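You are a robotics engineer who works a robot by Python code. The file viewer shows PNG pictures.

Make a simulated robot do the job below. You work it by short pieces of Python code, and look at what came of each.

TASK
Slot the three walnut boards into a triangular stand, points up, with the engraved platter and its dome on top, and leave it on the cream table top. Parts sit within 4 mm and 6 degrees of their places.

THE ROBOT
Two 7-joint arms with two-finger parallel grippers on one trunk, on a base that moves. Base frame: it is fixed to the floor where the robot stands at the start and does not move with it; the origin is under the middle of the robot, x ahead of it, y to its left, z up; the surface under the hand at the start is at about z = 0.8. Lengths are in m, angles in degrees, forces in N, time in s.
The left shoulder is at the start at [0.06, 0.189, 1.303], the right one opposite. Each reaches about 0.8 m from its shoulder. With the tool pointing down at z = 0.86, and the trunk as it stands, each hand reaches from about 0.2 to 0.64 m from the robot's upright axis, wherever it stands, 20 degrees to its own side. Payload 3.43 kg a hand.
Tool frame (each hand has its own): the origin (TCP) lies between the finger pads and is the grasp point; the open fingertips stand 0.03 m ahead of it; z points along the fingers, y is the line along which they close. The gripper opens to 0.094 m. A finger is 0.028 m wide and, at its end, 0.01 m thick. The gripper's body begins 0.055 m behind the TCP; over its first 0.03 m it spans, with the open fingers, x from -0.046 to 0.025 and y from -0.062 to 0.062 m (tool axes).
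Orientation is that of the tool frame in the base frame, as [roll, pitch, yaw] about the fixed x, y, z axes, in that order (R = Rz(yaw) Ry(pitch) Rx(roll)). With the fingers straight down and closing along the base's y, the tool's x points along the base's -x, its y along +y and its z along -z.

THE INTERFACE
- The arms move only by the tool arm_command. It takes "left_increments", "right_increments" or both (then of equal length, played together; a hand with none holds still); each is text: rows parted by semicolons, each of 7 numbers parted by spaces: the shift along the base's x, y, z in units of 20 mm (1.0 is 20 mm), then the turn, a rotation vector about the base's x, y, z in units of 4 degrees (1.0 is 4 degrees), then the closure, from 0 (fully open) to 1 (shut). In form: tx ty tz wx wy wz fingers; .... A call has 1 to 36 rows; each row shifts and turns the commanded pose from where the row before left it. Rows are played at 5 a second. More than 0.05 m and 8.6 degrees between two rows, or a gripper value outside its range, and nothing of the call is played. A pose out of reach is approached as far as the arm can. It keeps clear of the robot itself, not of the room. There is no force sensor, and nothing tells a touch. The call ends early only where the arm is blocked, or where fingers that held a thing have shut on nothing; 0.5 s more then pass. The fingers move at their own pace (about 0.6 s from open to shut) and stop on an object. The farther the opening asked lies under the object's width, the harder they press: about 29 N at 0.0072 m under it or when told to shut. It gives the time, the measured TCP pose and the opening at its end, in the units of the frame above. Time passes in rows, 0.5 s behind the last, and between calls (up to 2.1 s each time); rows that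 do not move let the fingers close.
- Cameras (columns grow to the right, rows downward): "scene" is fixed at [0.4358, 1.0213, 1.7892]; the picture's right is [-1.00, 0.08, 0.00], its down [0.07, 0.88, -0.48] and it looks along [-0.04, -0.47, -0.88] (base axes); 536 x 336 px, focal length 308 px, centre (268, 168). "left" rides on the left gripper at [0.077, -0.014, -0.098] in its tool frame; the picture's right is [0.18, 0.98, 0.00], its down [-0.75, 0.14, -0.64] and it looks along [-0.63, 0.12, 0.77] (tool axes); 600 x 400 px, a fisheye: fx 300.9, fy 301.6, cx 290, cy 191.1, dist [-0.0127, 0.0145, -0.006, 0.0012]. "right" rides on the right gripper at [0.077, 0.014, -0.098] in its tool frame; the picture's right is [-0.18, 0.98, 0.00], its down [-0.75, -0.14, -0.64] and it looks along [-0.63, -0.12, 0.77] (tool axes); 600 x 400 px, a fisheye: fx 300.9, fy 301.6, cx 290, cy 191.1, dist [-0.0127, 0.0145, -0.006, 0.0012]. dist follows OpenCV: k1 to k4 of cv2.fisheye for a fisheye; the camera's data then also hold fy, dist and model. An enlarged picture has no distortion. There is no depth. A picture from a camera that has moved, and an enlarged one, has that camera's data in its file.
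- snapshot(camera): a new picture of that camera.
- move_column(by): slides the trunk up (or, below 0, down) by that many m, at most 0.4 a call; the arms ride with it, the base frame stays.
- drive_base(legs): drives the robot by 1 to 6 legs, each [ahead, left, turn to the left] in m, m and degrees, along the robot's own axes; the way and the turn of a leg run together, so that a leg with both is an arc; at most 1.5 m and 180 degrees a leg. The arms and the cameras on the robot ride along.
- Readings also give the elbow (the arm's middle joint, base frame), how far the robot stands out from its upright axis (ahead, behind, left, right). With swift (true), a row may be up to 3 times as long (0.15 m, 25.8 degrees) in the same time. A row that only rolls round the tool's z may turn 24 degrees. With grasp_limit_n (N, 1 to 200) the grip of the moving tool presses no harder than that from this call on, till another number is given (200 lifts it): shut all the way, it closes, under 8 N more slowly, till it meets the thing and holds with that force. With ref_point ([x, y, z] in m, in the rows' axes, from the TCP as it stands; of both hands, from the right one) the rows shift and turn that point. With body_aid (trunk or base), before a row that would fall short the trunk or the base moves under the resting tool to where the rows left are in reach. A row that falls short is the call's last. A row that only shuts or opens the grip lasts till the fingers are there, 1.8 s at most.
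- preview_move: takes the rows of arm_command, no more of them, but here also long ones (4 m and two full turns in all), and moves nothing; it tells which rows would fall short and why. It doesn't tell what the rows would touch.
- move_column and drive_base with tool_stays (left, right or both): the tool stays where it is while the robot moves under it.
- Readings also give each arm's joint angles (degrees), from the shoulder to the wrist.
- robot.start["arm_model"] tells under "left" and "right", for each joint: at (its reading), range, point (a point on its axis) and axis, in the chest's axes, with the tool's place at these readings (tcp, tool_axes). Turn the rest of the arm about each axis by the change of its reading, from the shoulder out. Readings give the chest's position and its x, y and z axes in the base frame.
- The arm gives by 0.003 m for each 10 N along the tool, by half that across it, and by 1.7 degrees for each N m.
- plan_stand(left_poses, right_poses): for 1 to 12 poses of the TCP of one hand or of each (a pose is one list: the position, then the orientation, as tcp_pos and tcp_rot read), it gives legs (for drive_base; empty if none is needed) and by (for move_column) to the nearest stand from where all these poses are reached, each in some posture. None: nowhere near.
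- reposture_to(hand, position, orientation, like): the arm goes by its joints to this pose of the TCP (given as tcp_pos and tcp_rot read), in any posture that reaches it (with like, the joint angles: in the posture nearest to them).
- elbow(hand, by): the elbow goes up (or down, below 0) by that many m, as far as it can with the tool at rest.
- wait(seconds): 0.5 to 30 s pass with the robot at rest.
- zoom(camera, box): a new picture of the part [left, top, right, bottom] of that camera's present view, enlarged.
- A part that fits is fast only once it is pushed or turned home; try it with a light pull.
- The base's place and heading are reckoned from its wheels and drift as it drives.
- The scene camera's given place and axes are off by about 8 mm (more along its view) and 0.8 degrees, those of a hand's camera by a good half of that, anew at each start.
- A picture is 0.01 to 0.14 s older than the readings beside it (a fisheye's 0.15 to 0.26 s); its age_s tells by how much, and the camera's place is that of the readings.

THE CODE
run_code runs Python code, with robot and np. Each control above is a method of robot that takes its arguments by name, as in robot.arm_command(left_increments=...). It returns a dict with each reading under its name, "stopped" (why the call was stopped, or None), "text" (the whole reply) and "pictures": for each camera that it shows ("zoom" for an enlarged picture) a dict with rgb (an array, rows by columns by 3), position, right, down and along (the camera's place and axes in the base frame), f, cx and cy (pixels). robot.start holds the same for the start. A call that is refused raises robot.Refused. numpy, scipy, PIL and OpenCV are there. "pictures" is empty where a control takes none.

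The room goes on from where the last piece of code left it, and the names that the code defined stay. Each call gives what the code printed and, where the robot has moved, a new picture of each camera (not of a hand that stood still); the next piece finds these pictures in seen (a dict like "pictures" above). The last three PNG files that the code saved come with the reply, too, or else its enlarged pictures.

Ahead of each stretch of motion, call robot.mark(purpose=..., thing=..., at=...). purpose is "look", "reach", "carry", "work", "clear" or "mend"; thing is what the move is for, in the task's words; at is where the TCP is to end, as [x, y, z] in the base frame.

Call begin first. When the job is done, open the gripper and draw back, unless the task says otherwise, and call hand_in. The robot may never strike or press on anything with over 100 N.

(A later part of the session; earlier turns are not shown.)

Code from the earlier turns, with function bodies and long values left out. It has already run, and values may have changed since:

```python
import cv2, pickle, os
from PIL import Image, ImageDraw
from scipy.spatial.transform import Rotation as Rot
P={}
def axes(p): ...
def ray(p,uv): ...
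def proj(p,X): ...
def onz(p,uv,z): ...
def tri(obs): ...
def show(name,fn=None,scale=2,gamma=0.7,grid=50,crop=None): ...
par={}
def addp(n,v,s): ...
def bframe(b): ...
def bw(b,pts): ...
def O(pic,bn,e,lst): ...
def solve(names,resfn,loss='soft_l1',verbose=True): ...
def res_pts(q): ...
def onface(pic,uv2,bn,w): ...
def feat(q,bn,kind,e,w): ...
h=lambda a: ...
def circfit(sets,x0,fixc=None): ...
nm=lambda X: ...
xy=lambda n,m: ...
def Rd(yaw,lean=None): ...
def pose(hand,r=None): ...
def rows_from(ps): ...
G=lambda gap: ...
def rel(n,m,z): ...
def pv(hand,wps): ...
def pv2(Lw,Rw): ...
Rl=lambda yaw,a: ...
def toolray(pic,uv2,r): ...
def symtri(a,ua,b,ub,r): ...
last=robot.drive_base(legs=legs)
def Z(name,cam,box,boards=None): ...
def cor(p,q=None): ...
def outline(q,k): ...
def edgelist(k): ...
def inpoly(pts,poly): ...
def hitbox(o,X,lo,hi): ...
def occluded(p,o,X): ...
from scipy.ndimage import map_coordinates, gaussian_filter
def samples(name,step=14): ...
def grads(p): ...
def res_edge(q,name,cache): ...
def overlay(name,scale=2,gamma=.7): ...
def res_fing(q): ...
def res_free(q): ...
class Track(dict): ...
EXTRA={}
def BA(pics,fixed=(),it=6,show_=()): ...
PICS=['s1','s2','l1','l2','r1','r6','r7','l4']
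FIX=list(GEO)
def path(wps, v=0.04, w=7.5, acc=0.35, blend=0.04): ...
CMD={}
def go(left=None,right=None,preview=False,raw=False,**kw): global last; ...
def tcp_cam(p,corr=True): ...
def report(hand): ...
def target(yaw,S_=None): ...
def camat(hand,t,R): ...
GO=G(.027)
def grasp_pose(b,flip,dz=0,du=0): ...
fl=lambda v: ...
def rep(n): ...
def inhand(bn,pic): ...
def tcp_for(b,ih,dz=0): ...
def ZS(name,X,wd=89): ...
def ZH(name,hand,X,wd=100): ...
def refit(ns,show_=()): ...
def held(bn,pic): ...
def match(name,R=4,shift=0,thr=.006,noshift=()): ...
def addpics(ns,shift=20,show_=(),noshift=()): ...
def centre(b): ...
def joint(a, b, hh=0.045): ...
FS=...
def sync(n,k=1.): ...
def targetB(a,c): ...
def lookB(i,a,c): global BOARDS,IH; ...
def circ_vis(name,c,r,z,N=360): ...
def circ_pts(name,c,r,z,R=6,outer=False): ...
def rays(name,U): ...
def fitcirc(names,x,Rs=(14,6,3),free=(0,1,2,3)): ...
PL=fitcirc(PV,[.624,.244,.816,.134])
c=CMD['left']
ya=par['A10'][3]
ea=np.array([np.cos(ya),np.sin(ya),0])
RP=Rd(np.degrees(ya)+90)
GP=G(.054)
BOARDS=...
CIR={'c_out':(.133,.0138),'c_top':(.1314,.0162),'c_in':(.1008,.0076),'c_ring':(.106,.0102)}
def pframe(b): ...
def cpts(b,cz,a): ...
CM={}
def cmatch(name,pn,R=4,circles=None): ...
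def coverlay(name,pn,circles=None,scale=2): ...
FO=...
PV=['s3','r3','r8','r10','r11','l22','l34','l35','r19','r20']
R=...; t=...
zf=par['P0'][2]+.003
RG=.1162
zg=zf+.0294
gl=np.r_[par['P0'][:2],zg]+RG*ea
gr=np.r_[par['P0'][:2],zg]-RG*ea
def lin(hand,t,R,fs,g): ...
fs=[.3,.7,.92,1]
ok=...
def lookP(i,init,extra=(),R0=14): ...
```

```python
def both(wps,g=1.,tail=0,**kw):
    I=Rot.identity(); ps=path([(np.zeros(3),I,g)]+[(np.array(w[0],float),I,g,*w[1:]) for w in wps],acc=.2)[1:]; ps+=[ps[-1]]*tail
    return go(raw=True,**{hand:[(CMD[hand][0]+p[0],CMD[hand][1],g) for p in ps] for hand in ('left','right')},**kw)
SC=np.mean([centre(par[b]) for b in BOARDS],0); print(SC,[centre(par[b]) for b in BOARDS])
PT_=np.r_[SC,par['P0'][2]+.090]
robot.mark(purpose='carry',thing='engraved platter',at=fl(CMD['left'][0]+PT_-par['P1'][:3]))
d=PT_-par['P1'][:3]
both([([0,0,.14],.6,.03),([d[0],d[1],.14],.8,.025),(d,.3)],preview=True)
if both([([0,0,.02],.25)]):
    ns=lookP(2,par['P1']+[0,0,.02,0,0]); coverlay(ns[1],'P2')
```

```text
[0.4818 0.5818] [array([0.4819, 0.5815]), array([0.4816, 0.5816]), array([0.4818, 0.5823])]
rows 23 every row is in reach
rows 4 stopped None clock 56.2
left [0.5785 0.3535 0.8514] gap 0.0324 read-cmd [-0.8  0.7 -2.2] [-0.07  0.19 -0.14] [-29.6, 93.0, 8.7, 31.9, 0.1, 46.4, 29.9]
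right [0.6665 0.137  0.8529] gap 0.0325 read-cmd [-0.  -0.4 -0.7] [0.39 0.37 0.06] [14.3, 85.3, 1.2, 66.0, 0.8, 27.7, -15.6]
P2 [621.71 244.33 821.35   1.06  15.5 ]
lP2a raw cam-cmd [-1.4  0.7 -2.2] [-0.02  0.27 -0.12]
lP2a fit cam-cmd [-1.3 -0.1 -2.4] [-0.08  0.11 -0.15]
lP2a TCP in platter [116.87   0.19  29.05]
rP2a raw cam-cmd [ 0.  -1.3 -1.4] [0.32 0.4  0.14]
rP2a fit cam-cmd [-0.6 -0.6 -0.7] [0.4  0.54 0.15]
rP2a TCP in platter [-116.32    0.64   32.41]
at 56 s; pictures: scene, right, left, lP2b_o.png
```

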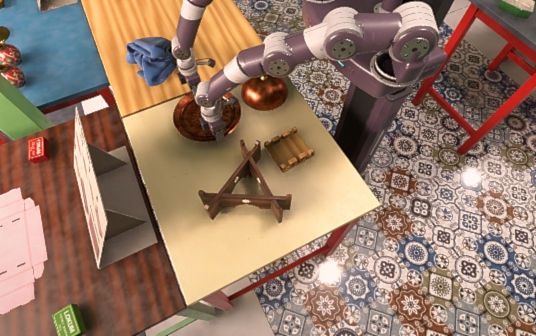

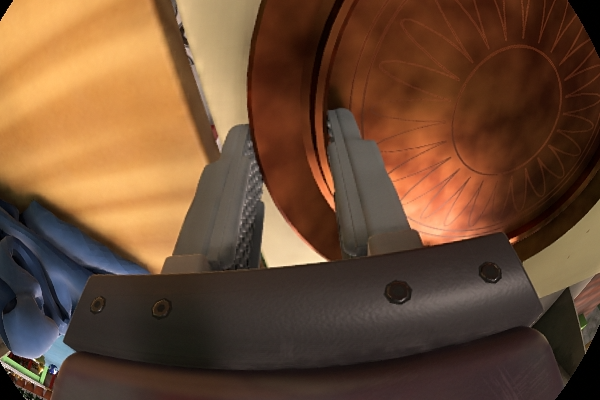

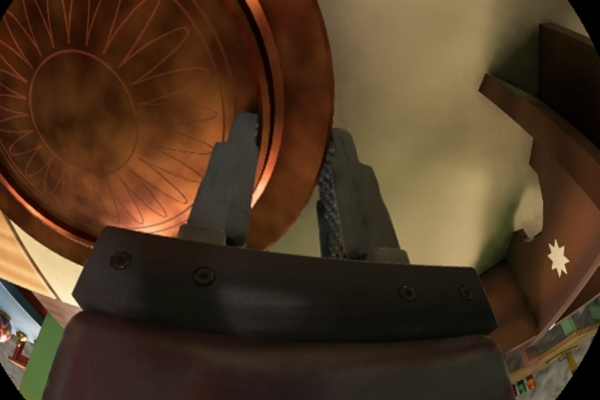

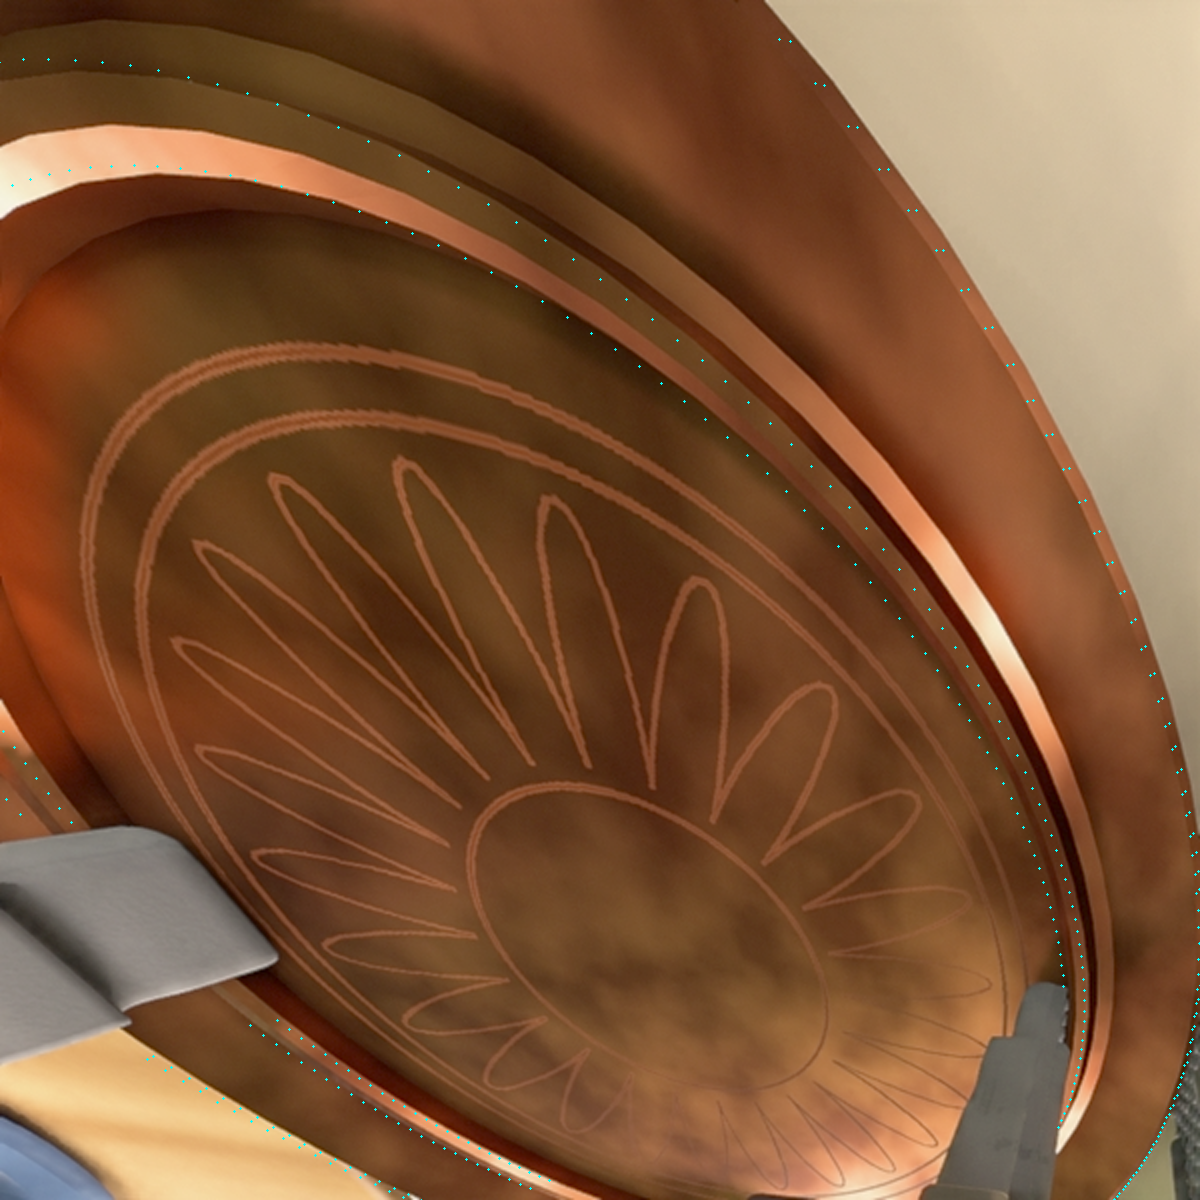

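```python
for k in [k for k in EXTRA if k[1]=='P2']: del EXTRA[k]
BA(PICS,fixed=FIX,it=3)
d=PT_-(par['P1'][:3]+[-.0005,-.0003,.018])
ok=both([([0,0,.125],.55,.025),([d[0],d[1],.125],.7,.02),(d+[0,0,.016],.25)],tail=1)
def pinit(pn,pic,ref):
    t0,R0=tcp_cam(P[ref]); t,R=tcp_cam(P[pic]); dR=R*R0.inv(); o,Rp=pframe(par['P1']); n=dR.apply(Rp[:,2])
    return np.r_[t+dR.apply(o-t0),-n[1],n[0]]
def lookP(i):
    pn='P%d'%i; ns=['lP%da'%i,'lP%db'%i,'rP%da'%i,'rP%db'%i,'sP%d'%i,'lP%dc'%i,'rP%dc'%i]
    Z(ns[0],'left',[170,20,390,240]); Z(ns[1],'left',[0,20,200,220]); Z(ns[2],'right',[200,20,420,240]); Z(ns[3],'right',[400,30,600,230]); Z(ns[5],'left',[210,0,390,90]); Z(ns[6],'right',[200,0,380,90])
    a,b=pinit(pn,ns[0],'lP1a'),pinit(pn,ns[2],'rP1a'); addp(pn,(a+b)/2,np.array([.01,.01,.01,.05,.05]))
    ZS(ns[4],par[pn][:3]+[0,0,.0],130)
    par[pn]=a; [cmatch(n,pn,4,['c_out','c_in','c_ring']) for n in (ns[0],ns[1],ns[5])]
    par[pn]=b; [cmatch(n,pn,4,['c_out','c_in','c_ring']) for n in (ns[2],ns[3],ns[6])]
    addpics([ns[4],ns[5],ns[6]],shift=25,show_=BOARDS)
    for R_ in (4,3):
        for n in ns: cmatch(n,pn,R_,['c_out','c_in','c_ring'])
        BA(PICS,fixed=FIX,it=3)
    SC=np.mean([centre(par[b]) for b in BOARDS],0)
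    print(pn,np.round(par[pn]*1000,2),'off target',np.round((par[pn][:3]-np.r_[SC,par['P0'][2]+.09])*1000,2))
    for n in ns[0],ns[2]:
        rep(n); t,R=tcp_cam(P[n]); d=t-par[pn][:3]; print(n,'TCP in platter',np.round([d@ea*1000,d@np.cross(ea,[0,0,1])*1000,d@pframe(par[pn])[1][:,2]*1000],2))
    return ns
if ok:
    ns=lookP(3); coverlay(ns[4],'P3'); overlay(ns[5]); coverlay(ns[6],'P3')
```

```text
rows 25 stopped None clock 61.4
left [0.4383 0.6929 0.9413] gap 0.0327 read-cmd [-1.1  3.1  1. ] [-0.43 -0.28  0.06] [13.2, 59.8, 22.4, 68.2, 0.8, 29.4, -13.4]
right [0.5259 0.4757 0.9395] gap 0.0324 read-cmd [-0.7  1.4 -0.8] [-0.17  0.15  0.06] [-28.7, 77.8, 0.4, 61.8, 0.0, 40.0, 28.1]
sP3 B11 shift -1 -1 | sP3 C11 shift 0 0 | lP3c A11 shift 4 -6 | lP3c C11 shift -6 12 | rP3c A11 shift -15 1 | rP3c B11 shift 7 2 | 
A11 [ 436.5   562.64  799.8  1956.38    0.13    0.42]
B11 [  520.37   551.6    799.74 -2230.21     0.38     0.62]
C11 [ 488.48  630.97  800.71 -137.93   -0.2     0.28]
{'sP3': (67, 86, 0.29), 'lP3c': (74, 184, 0.34), 'rP3c': (79, 234, 0.21)}
P3 [481.1  583.81 908.02   7.56   6.49] off target [-0.67  2.12 16.69]
lP3a raw cam-cmd [-2.8  2.2  0.7] [-0.42 -0.22 -0.07]
lP3a fit cam-cmd [-1.7  2.   0.1] [-0.47 -0.22 -0.07]
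lP3a TCP in platter [116.38   0.29  31.22]
rP3a raw cam-cmd [-0.3  0.7  0.9] [-0.17  0.21  0.3 ]
rP3a fit cam-cmd [-0.5  2.2 -0.5] [-0.2   0.18  0.47]
rP3a TCP in platter [-116.31    1.49   32.86]
at 61 s; pictures: scene, right, left, sP3_o.png, lP3c_o.png, rP3c_o.png
```

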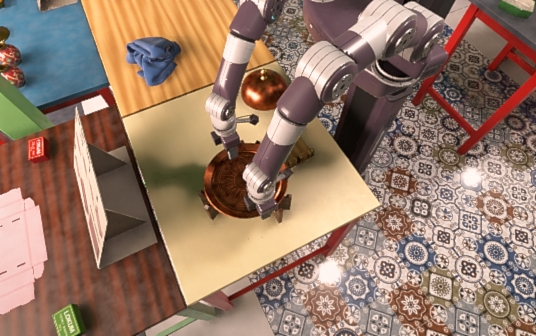

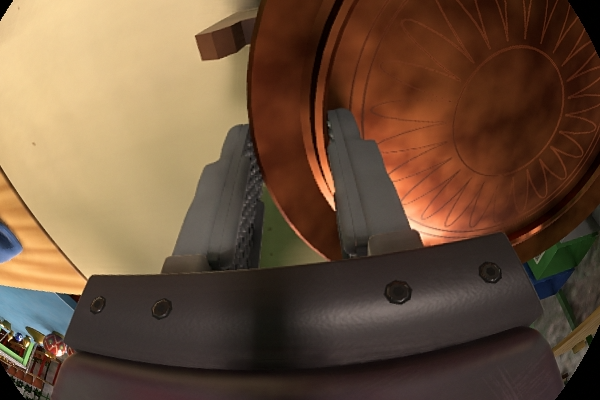

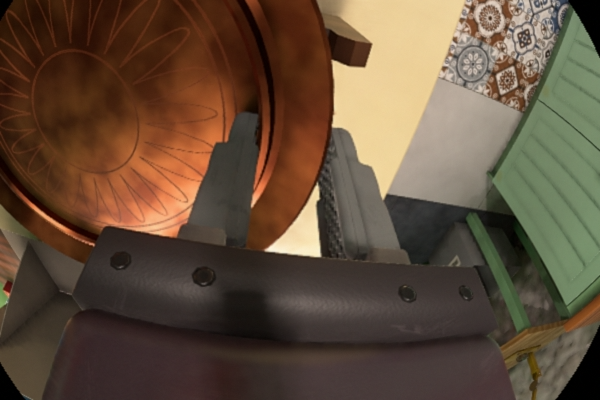

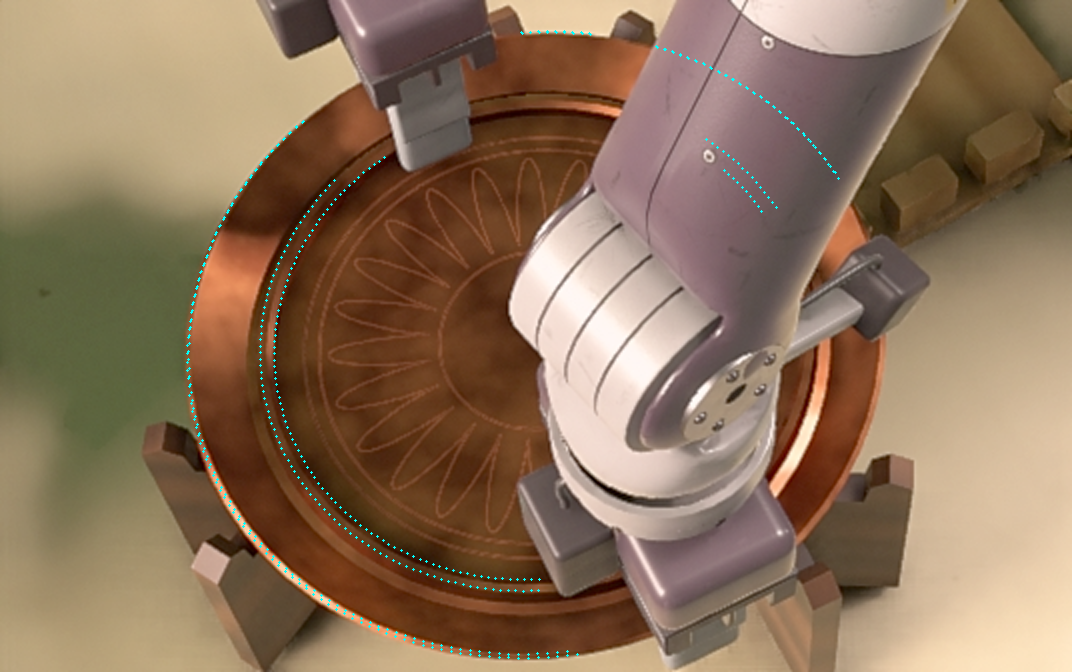

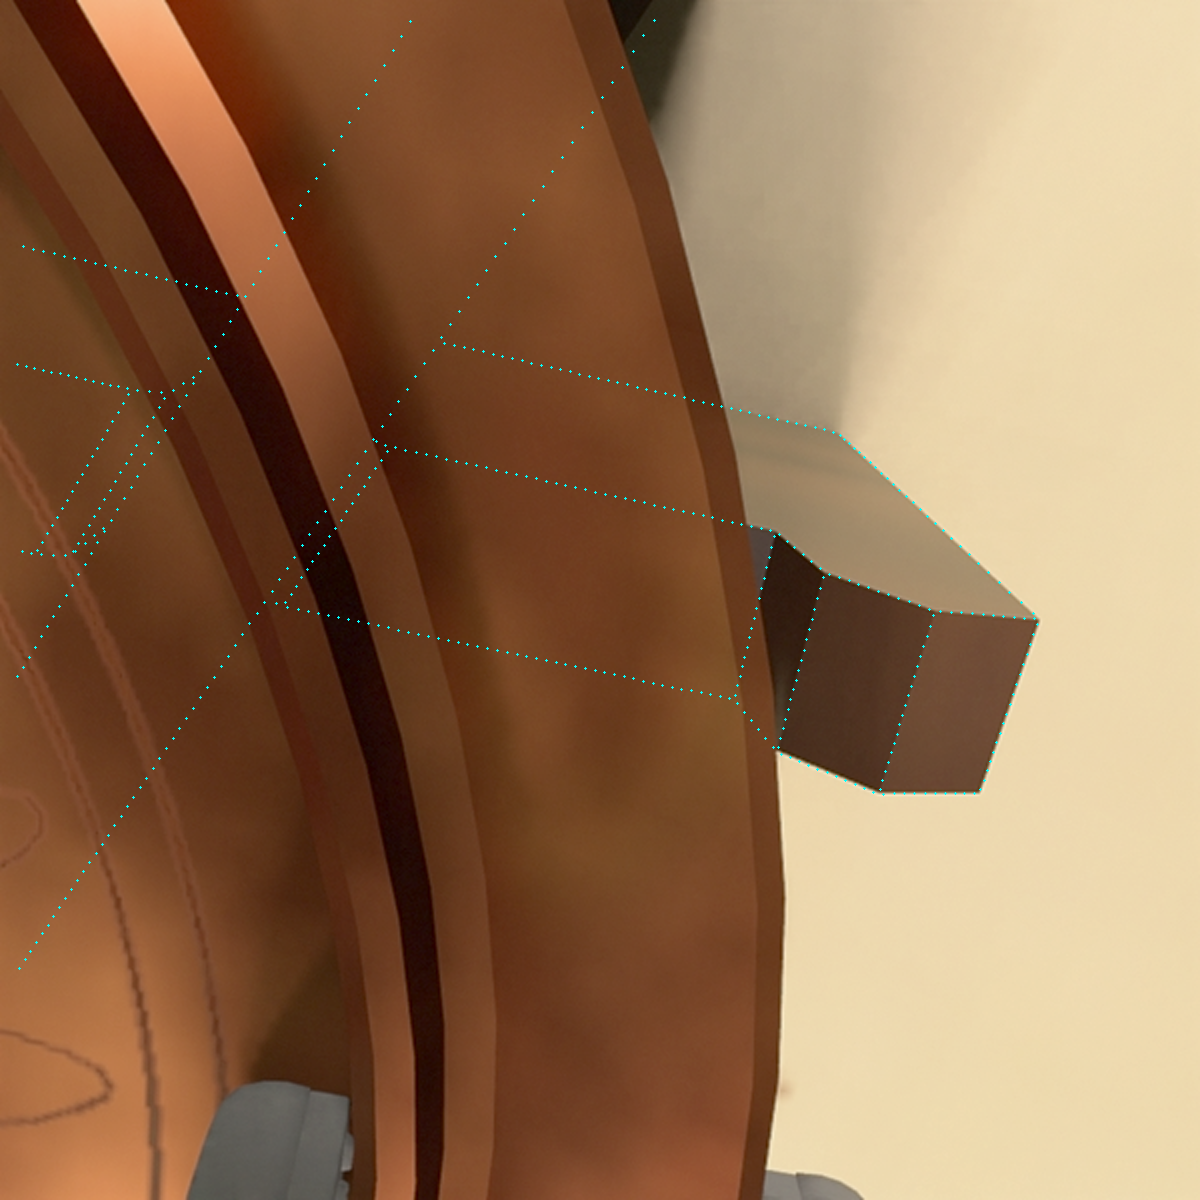

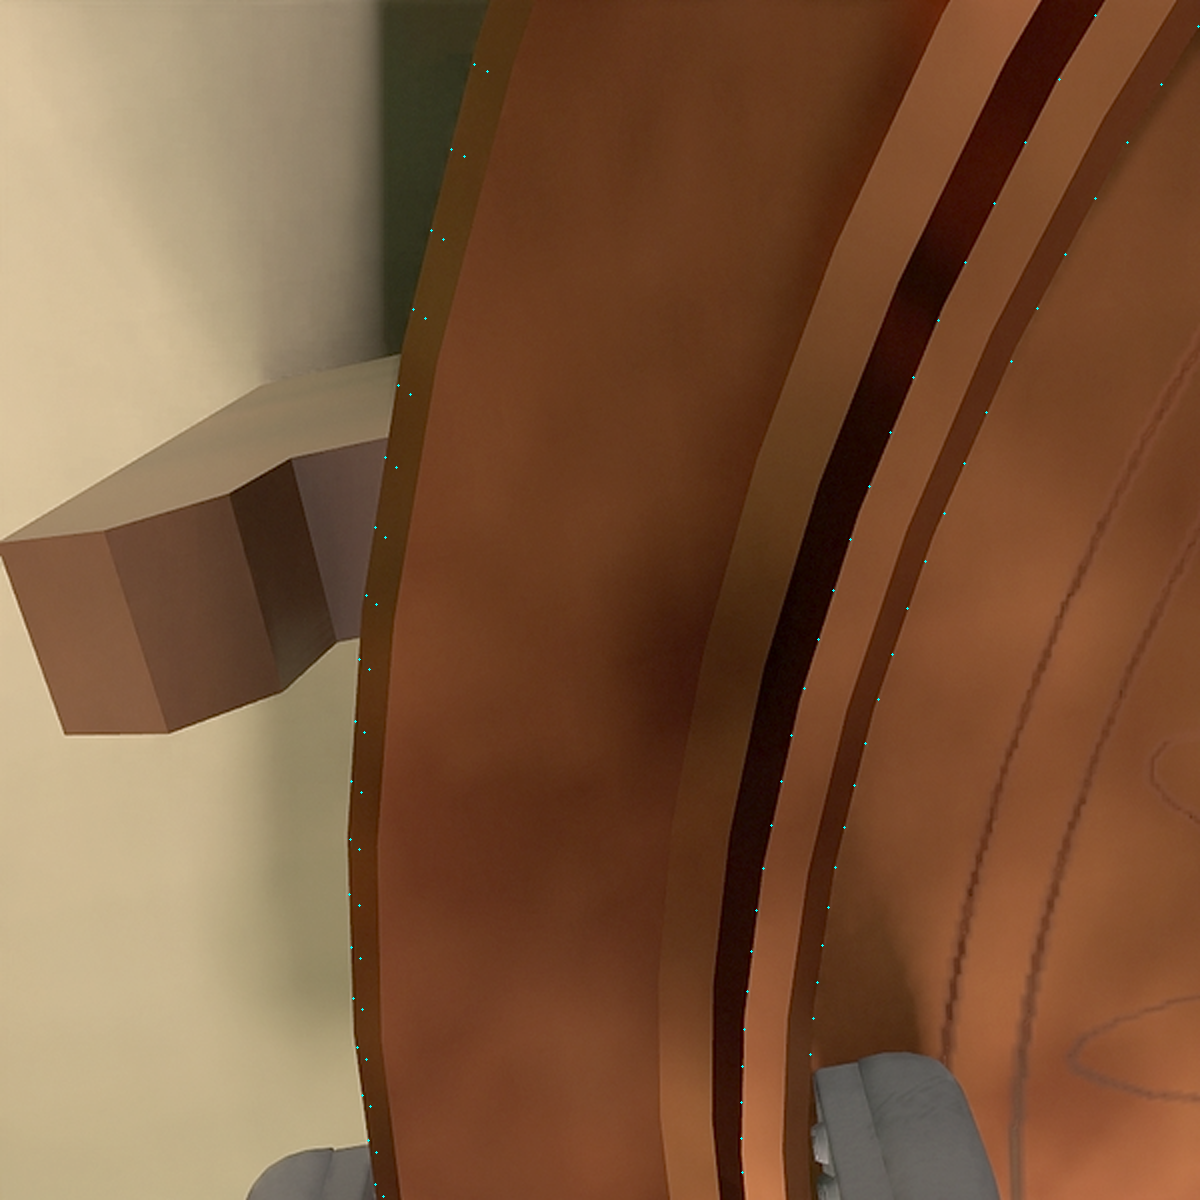

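```python
_samples=samples
def samples(name,step=14):
    S,U=_samples(name,step); p=P[name]
    if p.get('plat'):
        o=cor(p)['position']; b=par[p['plat']]; d=S[:,4:7]-o; t=(b[2]+.014-o[2])/d[:,2]; Q=o+d*t[:,None]
        ok=~((t<1)&(np.linalg.norm(Q[:,:2]-b[:2],axis=1)<.1345)); S=S[ok];U=U[ok]
    return S,U
def refitP(i):
    pn='P%d'%i; ns=['lP%da'%i,'lP%db'%i,'rP%da'%i,'rP%db'%i,'sP%d'%i,'lP%dc'%i,'rP%dc'%i]
    for n in ns: P[n]['plat']=pn
    for R_ in (6,3):
        for n in ns[4:]: match(n,R_)
        for n in ns: cmatch(n,pn,min(R_,4),['c_out','c_in','c_ring'])
        BA(PICS,fixed=FIX)
    SC=np.mean([centre(par[b]) for b in BOARDS],0); print([np.round(par[b]*1000,1) for b in BOARDS])
    off=par[pn][:3]-np.r_[SC,par['P0'][2]+.09]
    print(pn,np.round(par[pn]*1000,2),'off target',np.round(off*1000,2)); return off
off=refitP(3)
if np.linalg.norm(off[:2])<.004:
    d=-off*[.85,.85,1]+[0,0,-.0015]
    ok=both([([d[0],d[1],-.005],.12,.002),(d,.12)],tail=1)
    for n in ('sP4','lP4c','rP4c'): pass
    _Z=Z
    def Z(name,cam,box,boards=None):
        p=_Z(name,cam,box,boards); p['plat']=PLAT; return p
    PLAT='P4'
    ns=lookP(4); coverlay(ns[4],'P4'); overlay(ns[5]); overlay(ns[6])
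```

```text
[array([ 436.4,  563. ,  800. , 1956.1,    0.1,    0.2]), array([  520.4,   551.5,   799.6, -2230.2,     0. ,     0.5]), array([ 488.5,  630.8,  800.3, -137.7,   -0.1,    0. ])]
P3 [481.06 584.22 908.73   7.92   5.24] off target [-0.69  2.48 17.44]
rows 6 stopped None clock 62.7
left [0.438  0.6896 0.9234] gap 0.0327 read-cmd [-2.   2.   2.1] [-0.87 -0.25  0.06] [13.1, 63.1, 22.2, 65.8, 1.5, 29.1, -13.9]
right [0.5256 0.4731 0.9235] gap 0.0324 read-cmd [-1.6  0.9  2.2] [-0.26  0.11  0.06] [-28.5, 80.4, 0.4, 59.5, -0.1, 39.8, 28.0]
sP4 B11 shift 1 2 | sP4 C11 shift 0 0 | lP4c A11 shift 3 -1 | rP4c A11 shift 9 10 | 
A11 [ 436.42  563.2   800.26 1955.98    0.38    0.76]
B11 [  520.43   551.55   799.58 -2230.28    -0.01     0.43]
C11 [ 488.56  630.79  800.22 -137.72   -0.03   -0.02]
{'sP4': (41, 43, 0.23), 'lP4c': (59, 61, 0.27), 'rP4c': (59, 59, 0.22)}
P4 [481.2  581.34 892.22   1.66   0.78] off target [-0.59 -0.45  0.95]
lP4a raw cam-cmd [-2.6  1.9  2. ] [-0.8  -0.22 -0.08]
lP4a fit cam-cmd [-2.3  1.9  2.4] [-0.75 -0.24 -0.03]
lP4a TCP in platter [116.57   0.28  31.25]
rP4a raw cam-cmd [-0.3  2.7  3.6] [-0.28  0.12  0.25]
rP4a fit cam-cmd [-1.2  1.9  3.5] [-0.31  0.12  0.39]
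rP4a TCP in platter [-116.21    1.3    32.77]
at 63 s; pictures: scene, right, left, sP4_o.png, lP4c_o.png, rP4c_o.png
```

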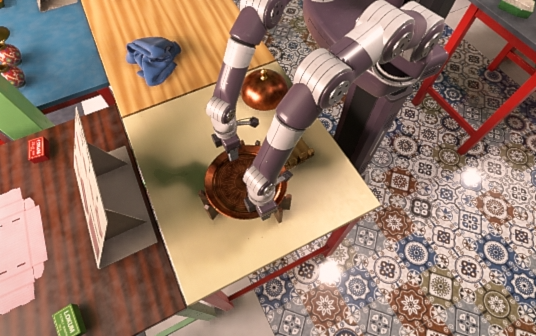

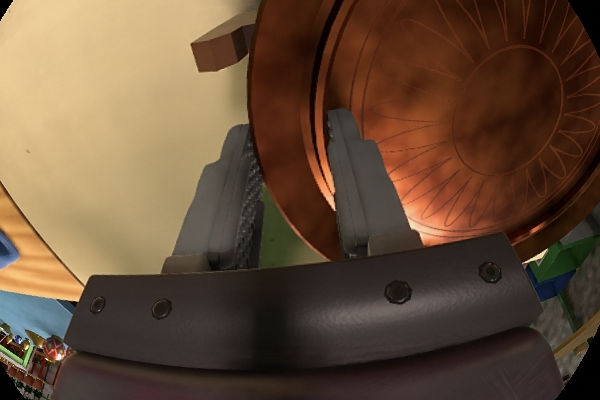

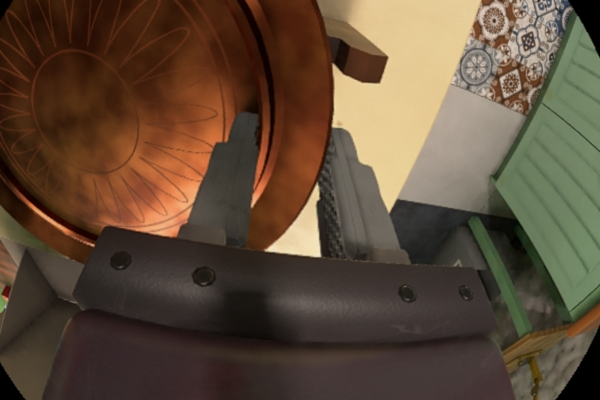

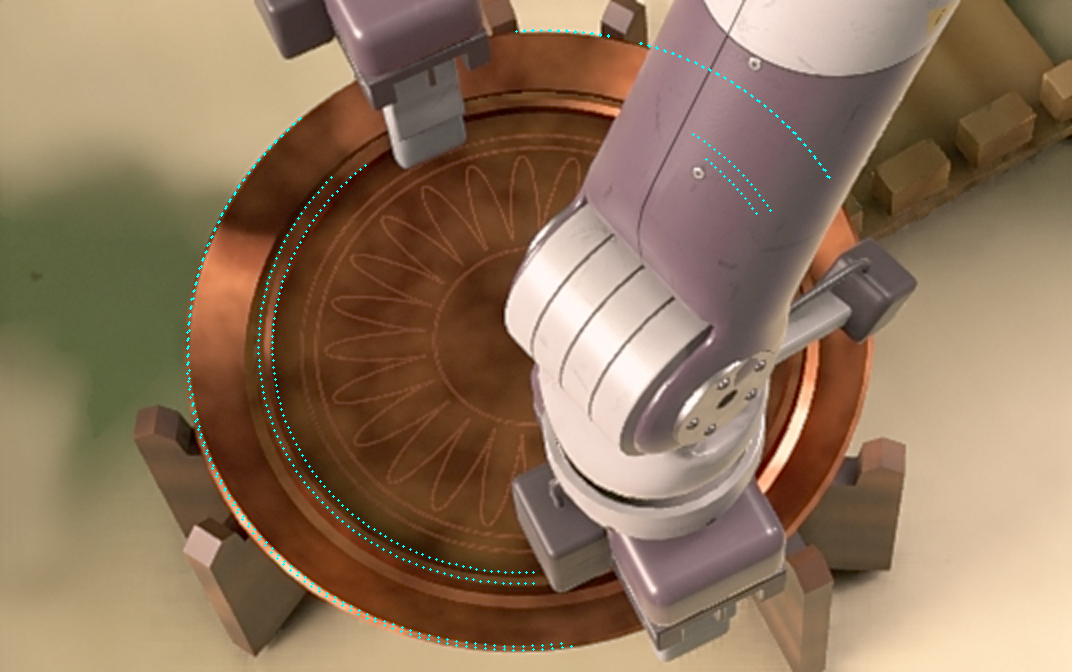

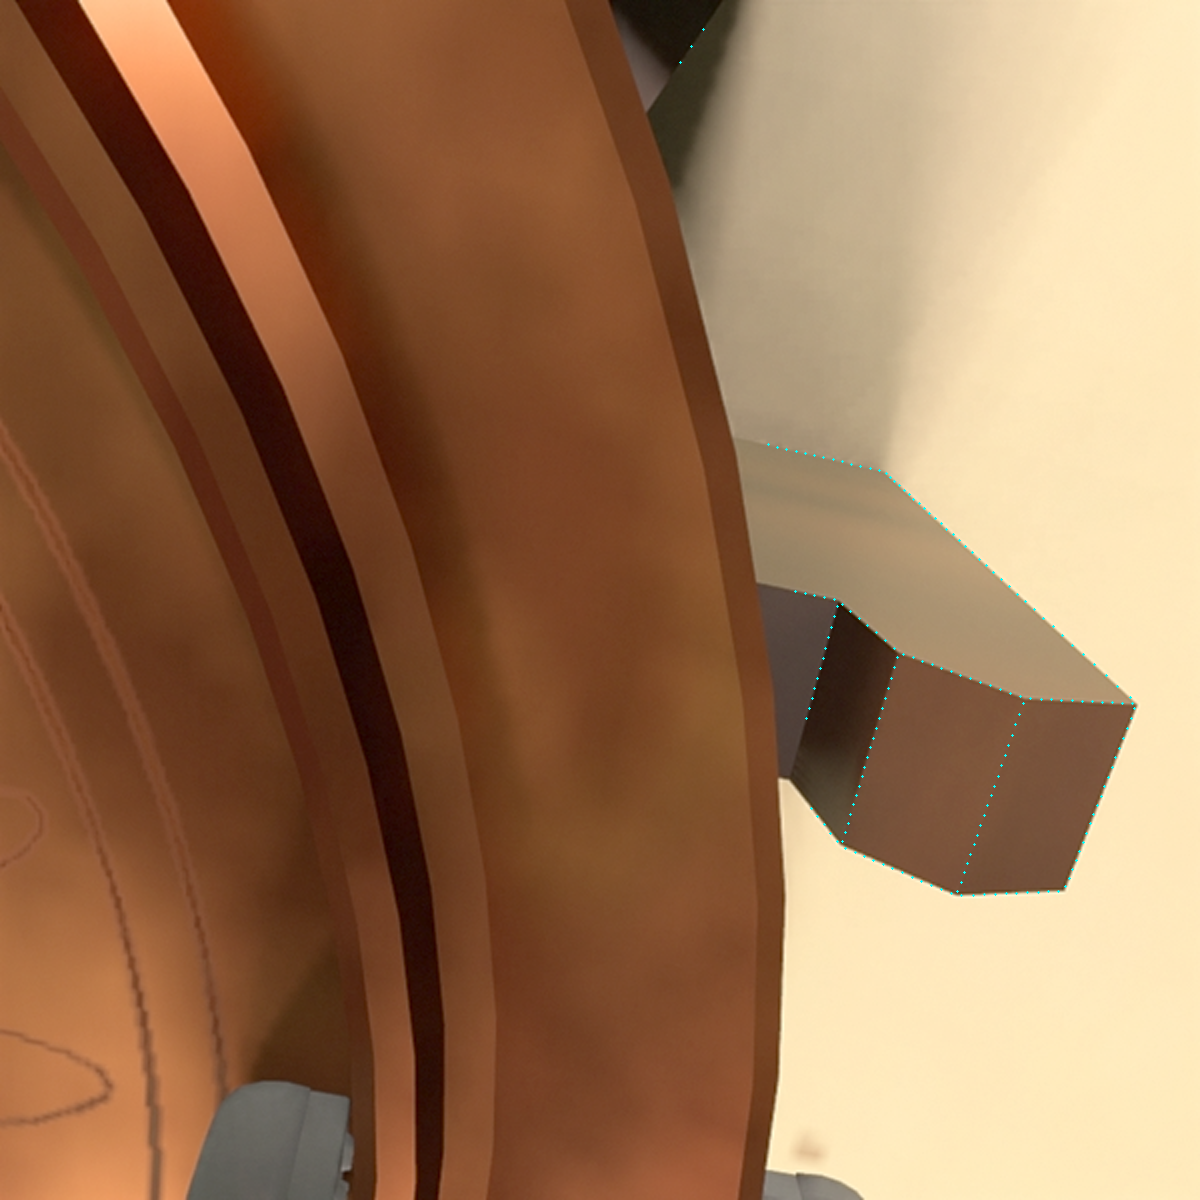

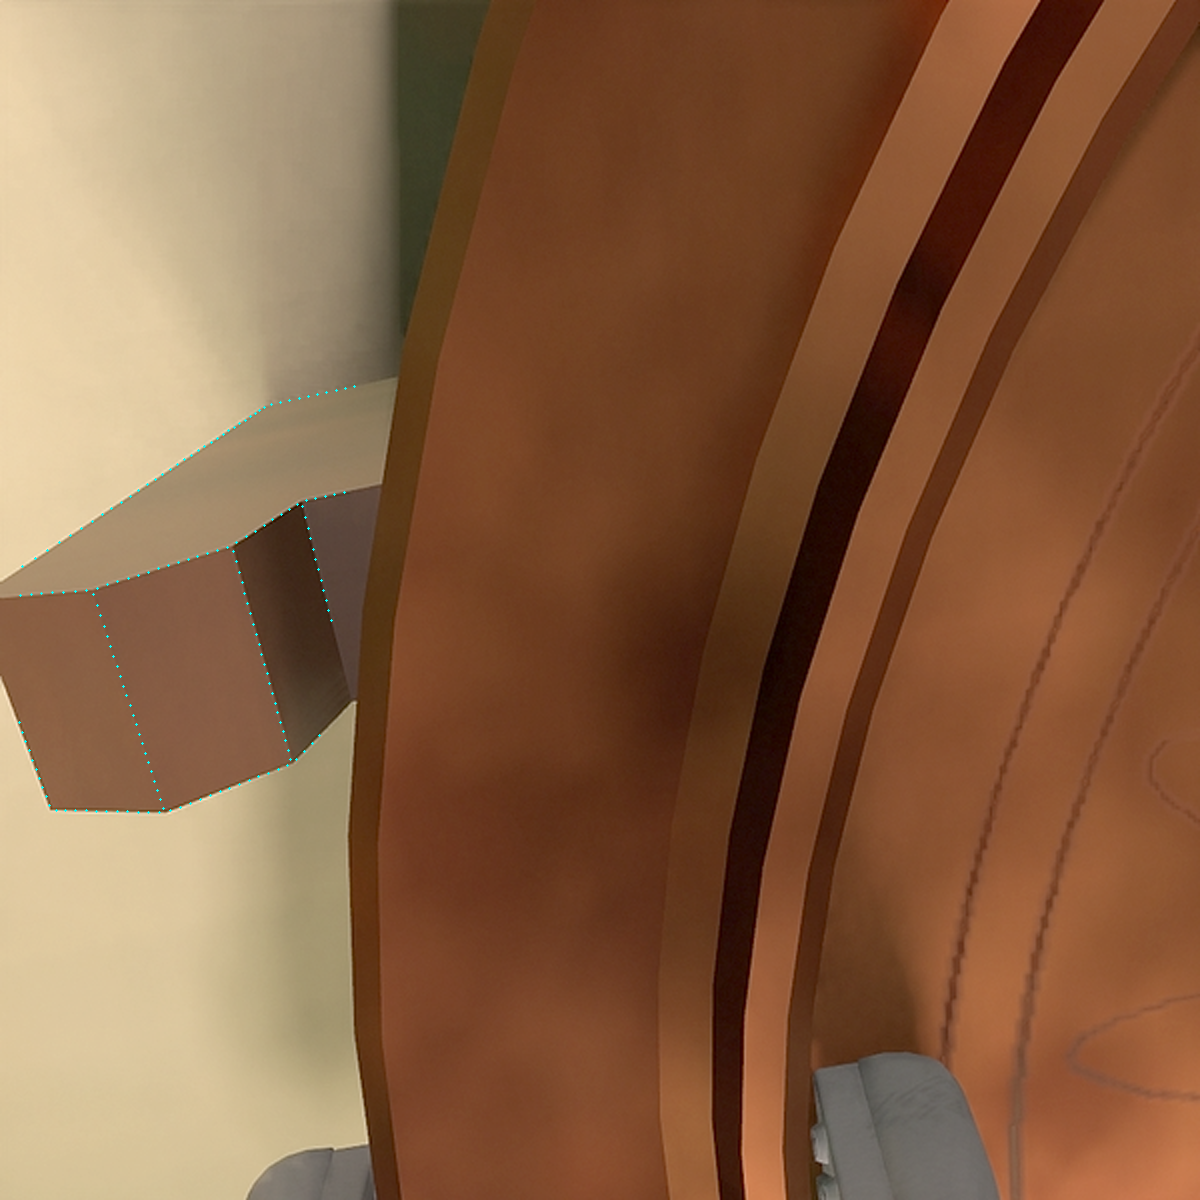

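```python
K=par['knob'].copy(); print(K)
def closest(pic,uv):
    o,d=ray(cor(P[pic]),h(uv)); t=(K[:2]-o[:2])@d[:2]/(d[:2]@d[:2]); X=o+d*t; return round(np.linalg.norm(X[:2]-K[:2])*1000,1),round(X[2]*1000,1)
print([closest('s4',u) for u in [(489,133),(567,130),(490,165),(569,163),(490,208),(571,205),(250,380),(822,372)]])
def oncyl(pic,uv,r):
    o,d=ray(cor(P[pic]),h(uv)); t=min(np.roots([d[:2]@d[:2],2*(o[:2]-K[:2])@d[:2],(o[:2]-K[:2])@(o[:2]-K[:2])-r*r]).real); return (o+d*t)[2]
print([oncyl('s4',u,.013) for u in [(529,160),(530,195)]])
DM=fitcirc(['s4'],[*K[:2],.801,.0985],Rs=(5,3),free=(3,))
addp('D0',[*K[:2],.8008,0,0],.01)
DC={'d_rim':(.0985,0),'d_k1':(.013,.113),'d_k0':(.013,.095),'d_top':(.004,.127),'d_base':(.014,.077)}
for k,v in DC.items(): addp(k,v,.001)
coverlay('s4','D0',DC); coverlay('r9','D0',DC); coverlay('r1','D0',DC)
def dome_tcp(base,R): return np.array(base)+[0,0,.104]-R.apply([0,0,.017])
c=CMD['right']; SC=par['P4'][:2]
for y0,a,y1 in [(202,0,202),(250,6,250),(250,10,250),(265,10,250),(282,12,245)]:
    R0=Rl(y0,a); R1=Rl(y1,a); t0=dome_tcp(par['D0'][:3],R0); t1=dome_tcp([*SC,.8935],R1)
    Rw=[c,(c[0]+[0,0,.09],c[1],.5),((c[0]+t0)/2+[0,0,.09],Rl((202+y0)/2,a/2),.5),(t0+[0,0,.08],R0,.5),(t0+[0,0,.04],R0,.5),(t0,R0,.5),(t0+[0,0,.14],R0,.5),((t0+t1)/2+[0,0,.095],Rl((y0+y1)/2,a),.5),(t1+[0,0,.045],R1,.5),(t1,R1,.5)]
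    Lw=[CMD['left']]+[(np.r_[xy(.33,.80),1.05],Rd(185),.5)]*(len(Rw)-1)
    print(y0,a,y1,robot.preview_move(left_increments=rows_from(Lw),right_increments=rows_from(Rw))['text'])
```

```text
[0.3891 0.1283 0.9279]
[(np.float64(12.8), np.float64(918.6)), (np.float64(12.2), np.float64(919.0)), (np.float64(12.9), np.float64(904.8)), (np.float64(12.7), np.float64(904.7)), (np.float64(13.5), np.float64(885.7)), (np.float64(13.2), np.float64(886.1)), (np.float64(98.8), np.float64(819.0)), (np.float64(99.2), np.float64(815.3))]
[np.float64(0.9191865722442955), np.float64(0.9039614687244432)]
[389.09 128.28 801.    99.51] 284 0.3377344526922857
202 0 202 right hand would fall short: row 3, 6, 7, 8, 9 (row 3: the arm would meet the robot's body; short by 0.009 m and 0.0 degrees; no clear posture reaches the last pose from here; it does with the base 0.1 m ahead and 0.0 to the left; it does with the tool turned by [14.0, -6.0, 0.0] degrees about the base axes; with body_aid the robot looks for a place from which the rows are in reach)
250 6 250 right hand would fall short: row 5 (row 5: joint 3, 7 at its end (1 is at the shoulder); short by 0.011 m and 0.0 degrees; another posture of the arm reaches the last pose; with body_aid the robot looks for a place from which the rows are in reach)
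250 10 250 right hand would fall short: row 5 (row 5: joint 3, 7 at its end (1 is at the shoulder); short by 0.027 m and 0.0 degrees; another posture of the arm reaches the last pose; with body_aid the robot looks for a place from which the rows are in reach)
265 10 250 right hand would fall short: row 5 (row 5: joint 3, 7 at its end (1 is at the shoulder); short by 0.011 m and 1.0 degrees; another posture of the arm reaches the last pose; with body_aid the robot looks for a place from which the rows are in reach)
282 12 245 every row is in reach
at 63 s; pictures: scene, s4_o.png, r9_o.png, r1_o.png
```

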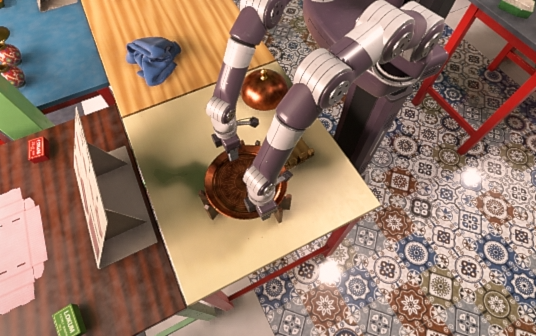

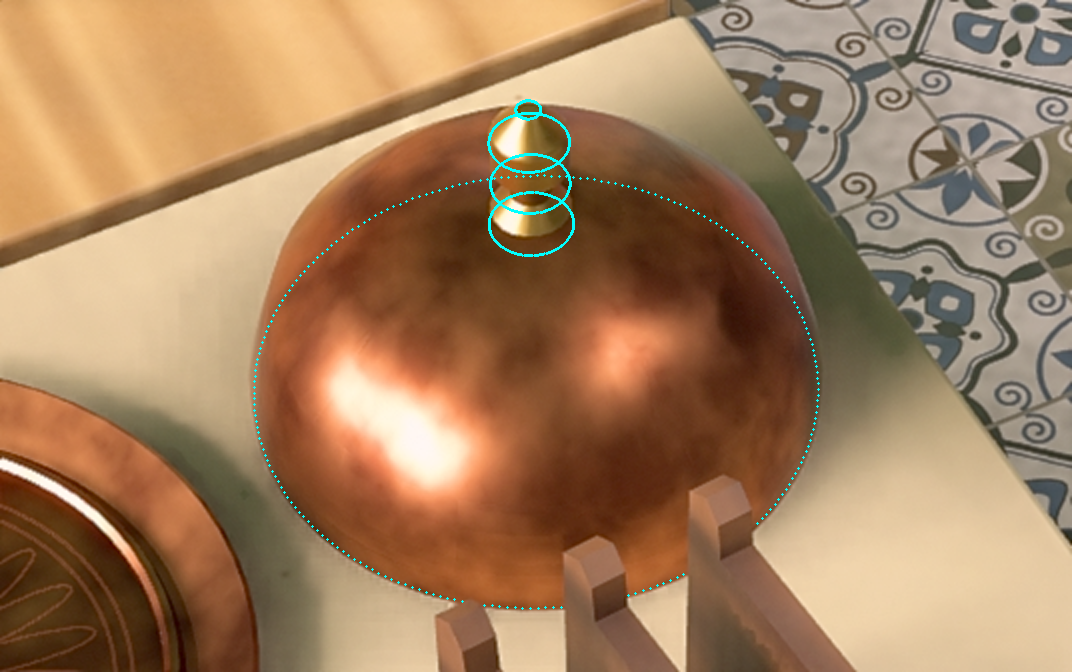

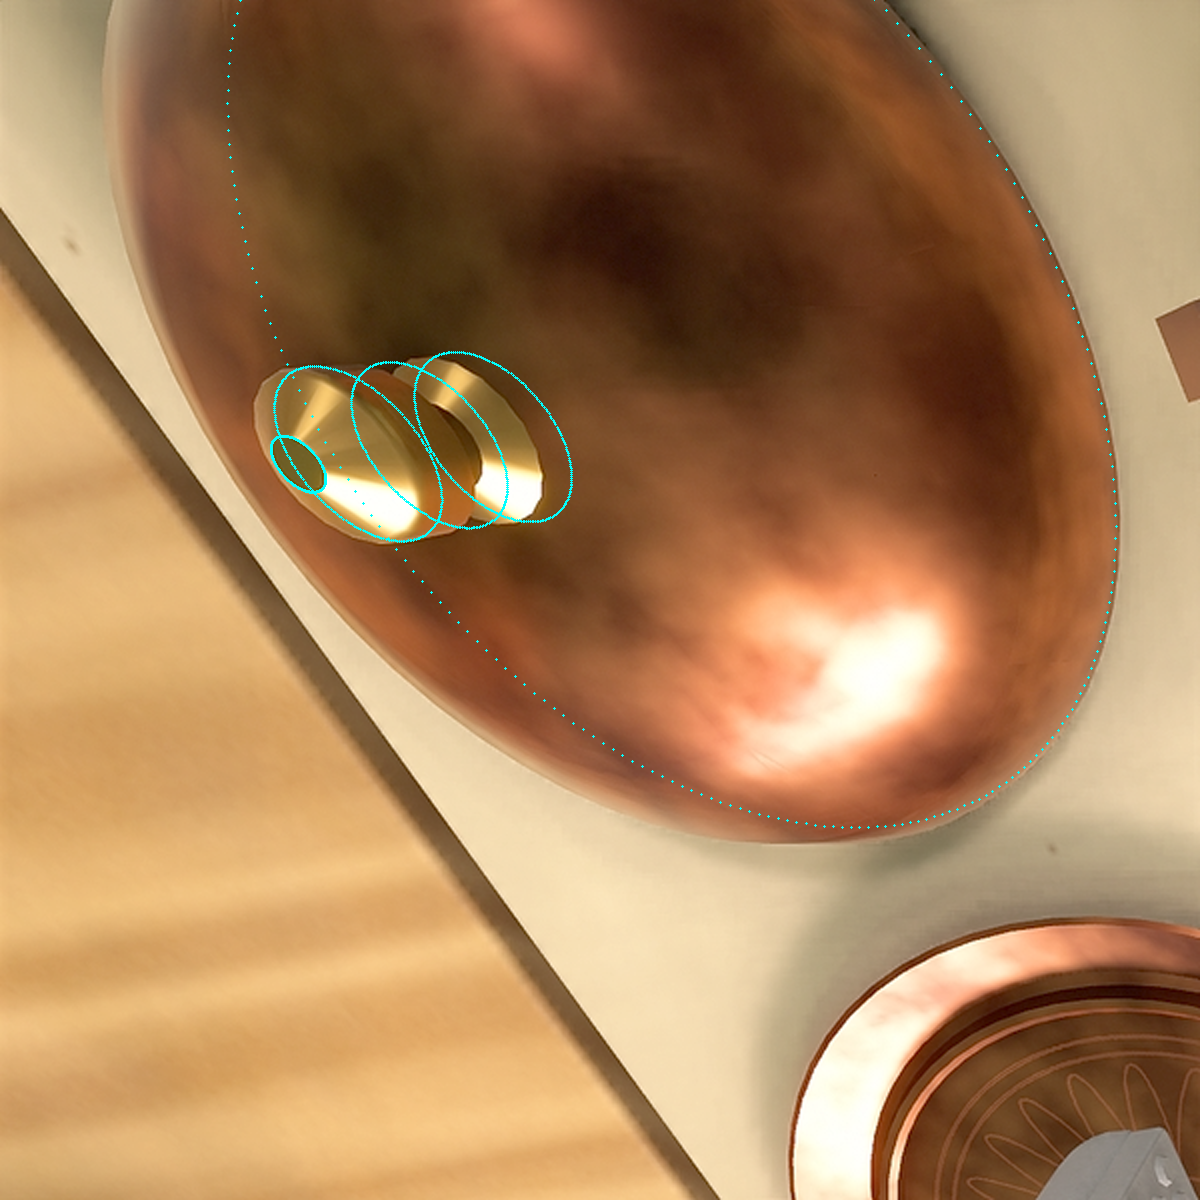

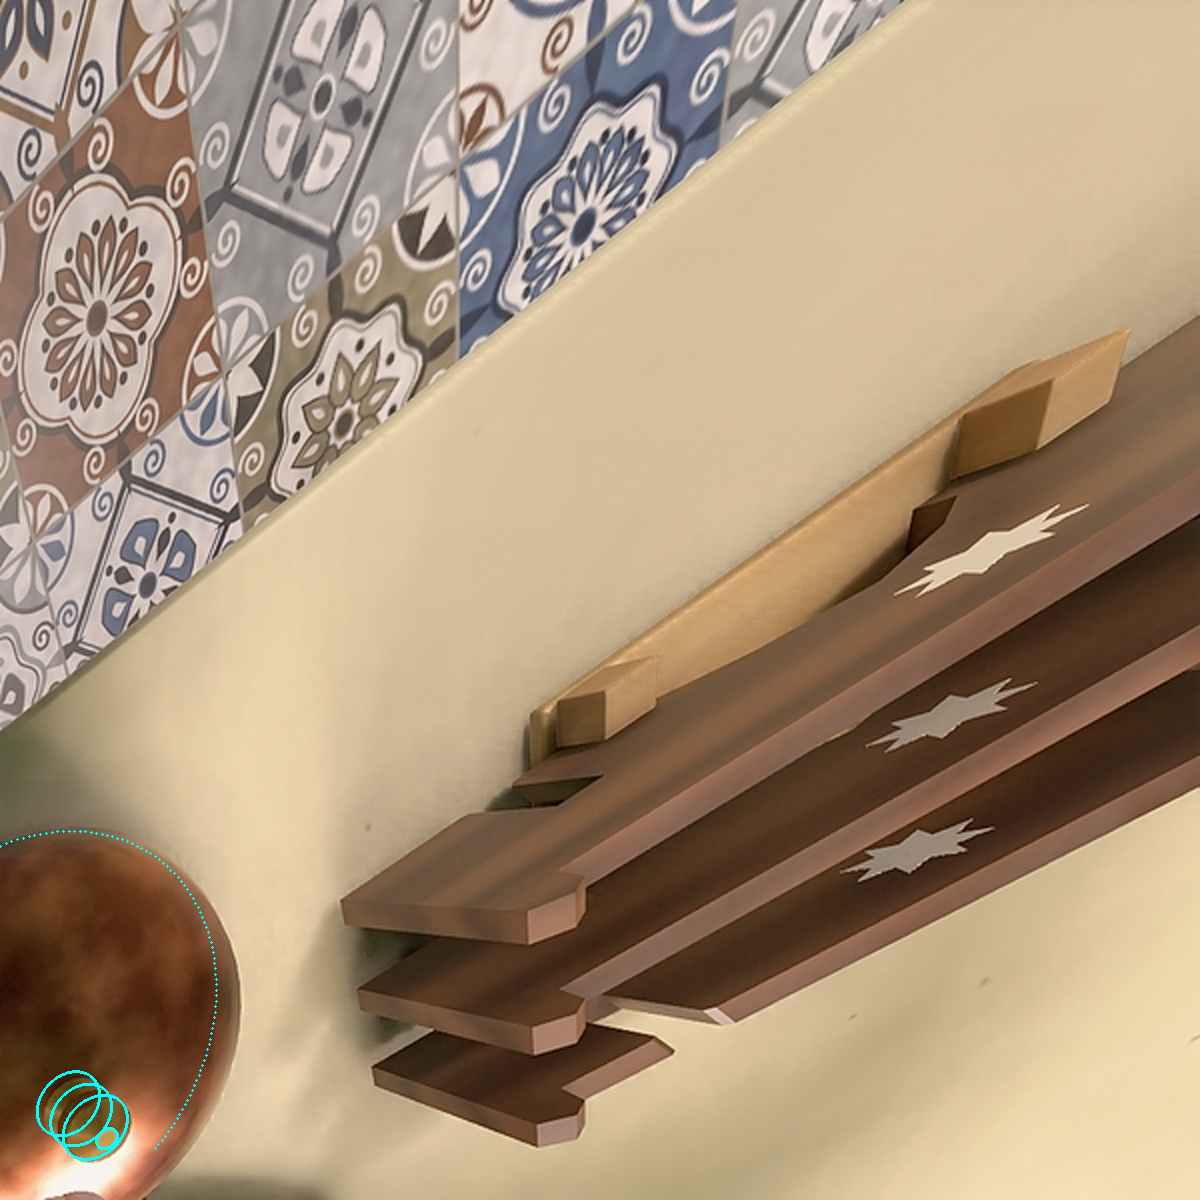

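```python
for k,v in {'d_rim':(.0994,0),'d_k1':(.0128,.118),'d_k0':(.0128,.103),'d_top':(.004,.127),'d_base':(.0134,.085)}.items(): addp(k,v,.001)
def dome_tcp(base,R): return np.array(base)+[0,0,.1105]-R.apply([0,0,.016])
for y0,a,y1 in [(265,7,245),(275,7,245),(275,9,245),(285,9,245),(265,4,245)]:
  for dz,dd in ((0,0),(-.01,.01)):
    R0=Rl(y0,a); R1=Rl(y1,a); t0=dome_tcp(par['D0'][:3]+[0,0,dz],R0); t1=dome_tcp([SC[0]+dd*.5,SC[1]+dd*.87,.8935],R1)
    Rw=[c,(c[0]+[0,0,.09],c[1],.5),((c[0]+t0)/2+[0,0,.09],Rl((202+y0)/2,a/2),.5),(t0+[0,0,.08],R0,.5),(t0+[0,0,.04],R0,.5),(t0,R0,.5),(t0+[0,0,.14],R0,.5),((t0+t1)/2+[0,0,.095],Rl((y0+y1)/2,a),.5),(t1+[0,0,.045],R1,.5),(t1,R1,.5)]
    Lw=[CMD['left']]+[(np.r_[xy(.33,.80),1.05],Rd(185),.5)]*(len(Rw)-1)
    print(y0,a,y1,dz,robot.preview_move(left_increments=rows_from(Lw),right_increments=rows_from(Rw))['text'][:130])
for n_,m_,z_,y_ in [(.33,.80,1.05,185),(.33,.78,1.04,170),(.36,.78,1.05,180)]:
    cc=camat('left',np.r_[xy(n_,m_),z_],Rd(y_)); print(np.round(proj(cc,cpts(par['P4'],(.1,.01),np.arange(6)*np.pi/3))).tolist())
```

```text
265 7 245 0 every row is in reach
265 7 245 -0.01 right hand would fall short: row 5 (row 5: joint 3, 7 at its end (1 is at the shoulder); short by 0.011 m and 0.0 degrees; another
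275 7 245 0 every row is in reach
275 7 245 -0.01 every row is in reach
275 9 245 0 every row is in reach
275 9 245 -0.01 every row is in reach
285 9 245 0 every row is in reach
285 9 245 -0.01 every row is in reach
265 4 245 0 right hand would fall short: row 8 (row 8: joint 6 at its end (1 is at the shoulder); short by 0.006 m and 0.0 degrees; another po
265 4 245 -0.01 right hand would fall short: row 8, 9 (row 8: joint 6 at its end (1 is at the shoulder); short by 0.017 m and 1.0 degrees; no clea
[[80.0, 221.0], [128.0, 210.0], [121.0, 143.0], [54.0, 90.0], [11.0, 121.0], [28.0, 182.0]]
[[136.0, 259.0], [181.0, 239.0], [160.0, 176.0], [81.0, 139.0], [47.0, 177.0], [77.0, 232.0]]
[[94.0, 218.0], [143.0, 200.0], [133.0, 127.0], [59.0, 78.0], [17.0, 117.0], [38.0, 181.0]]
at 63 s; pictures: scene
```

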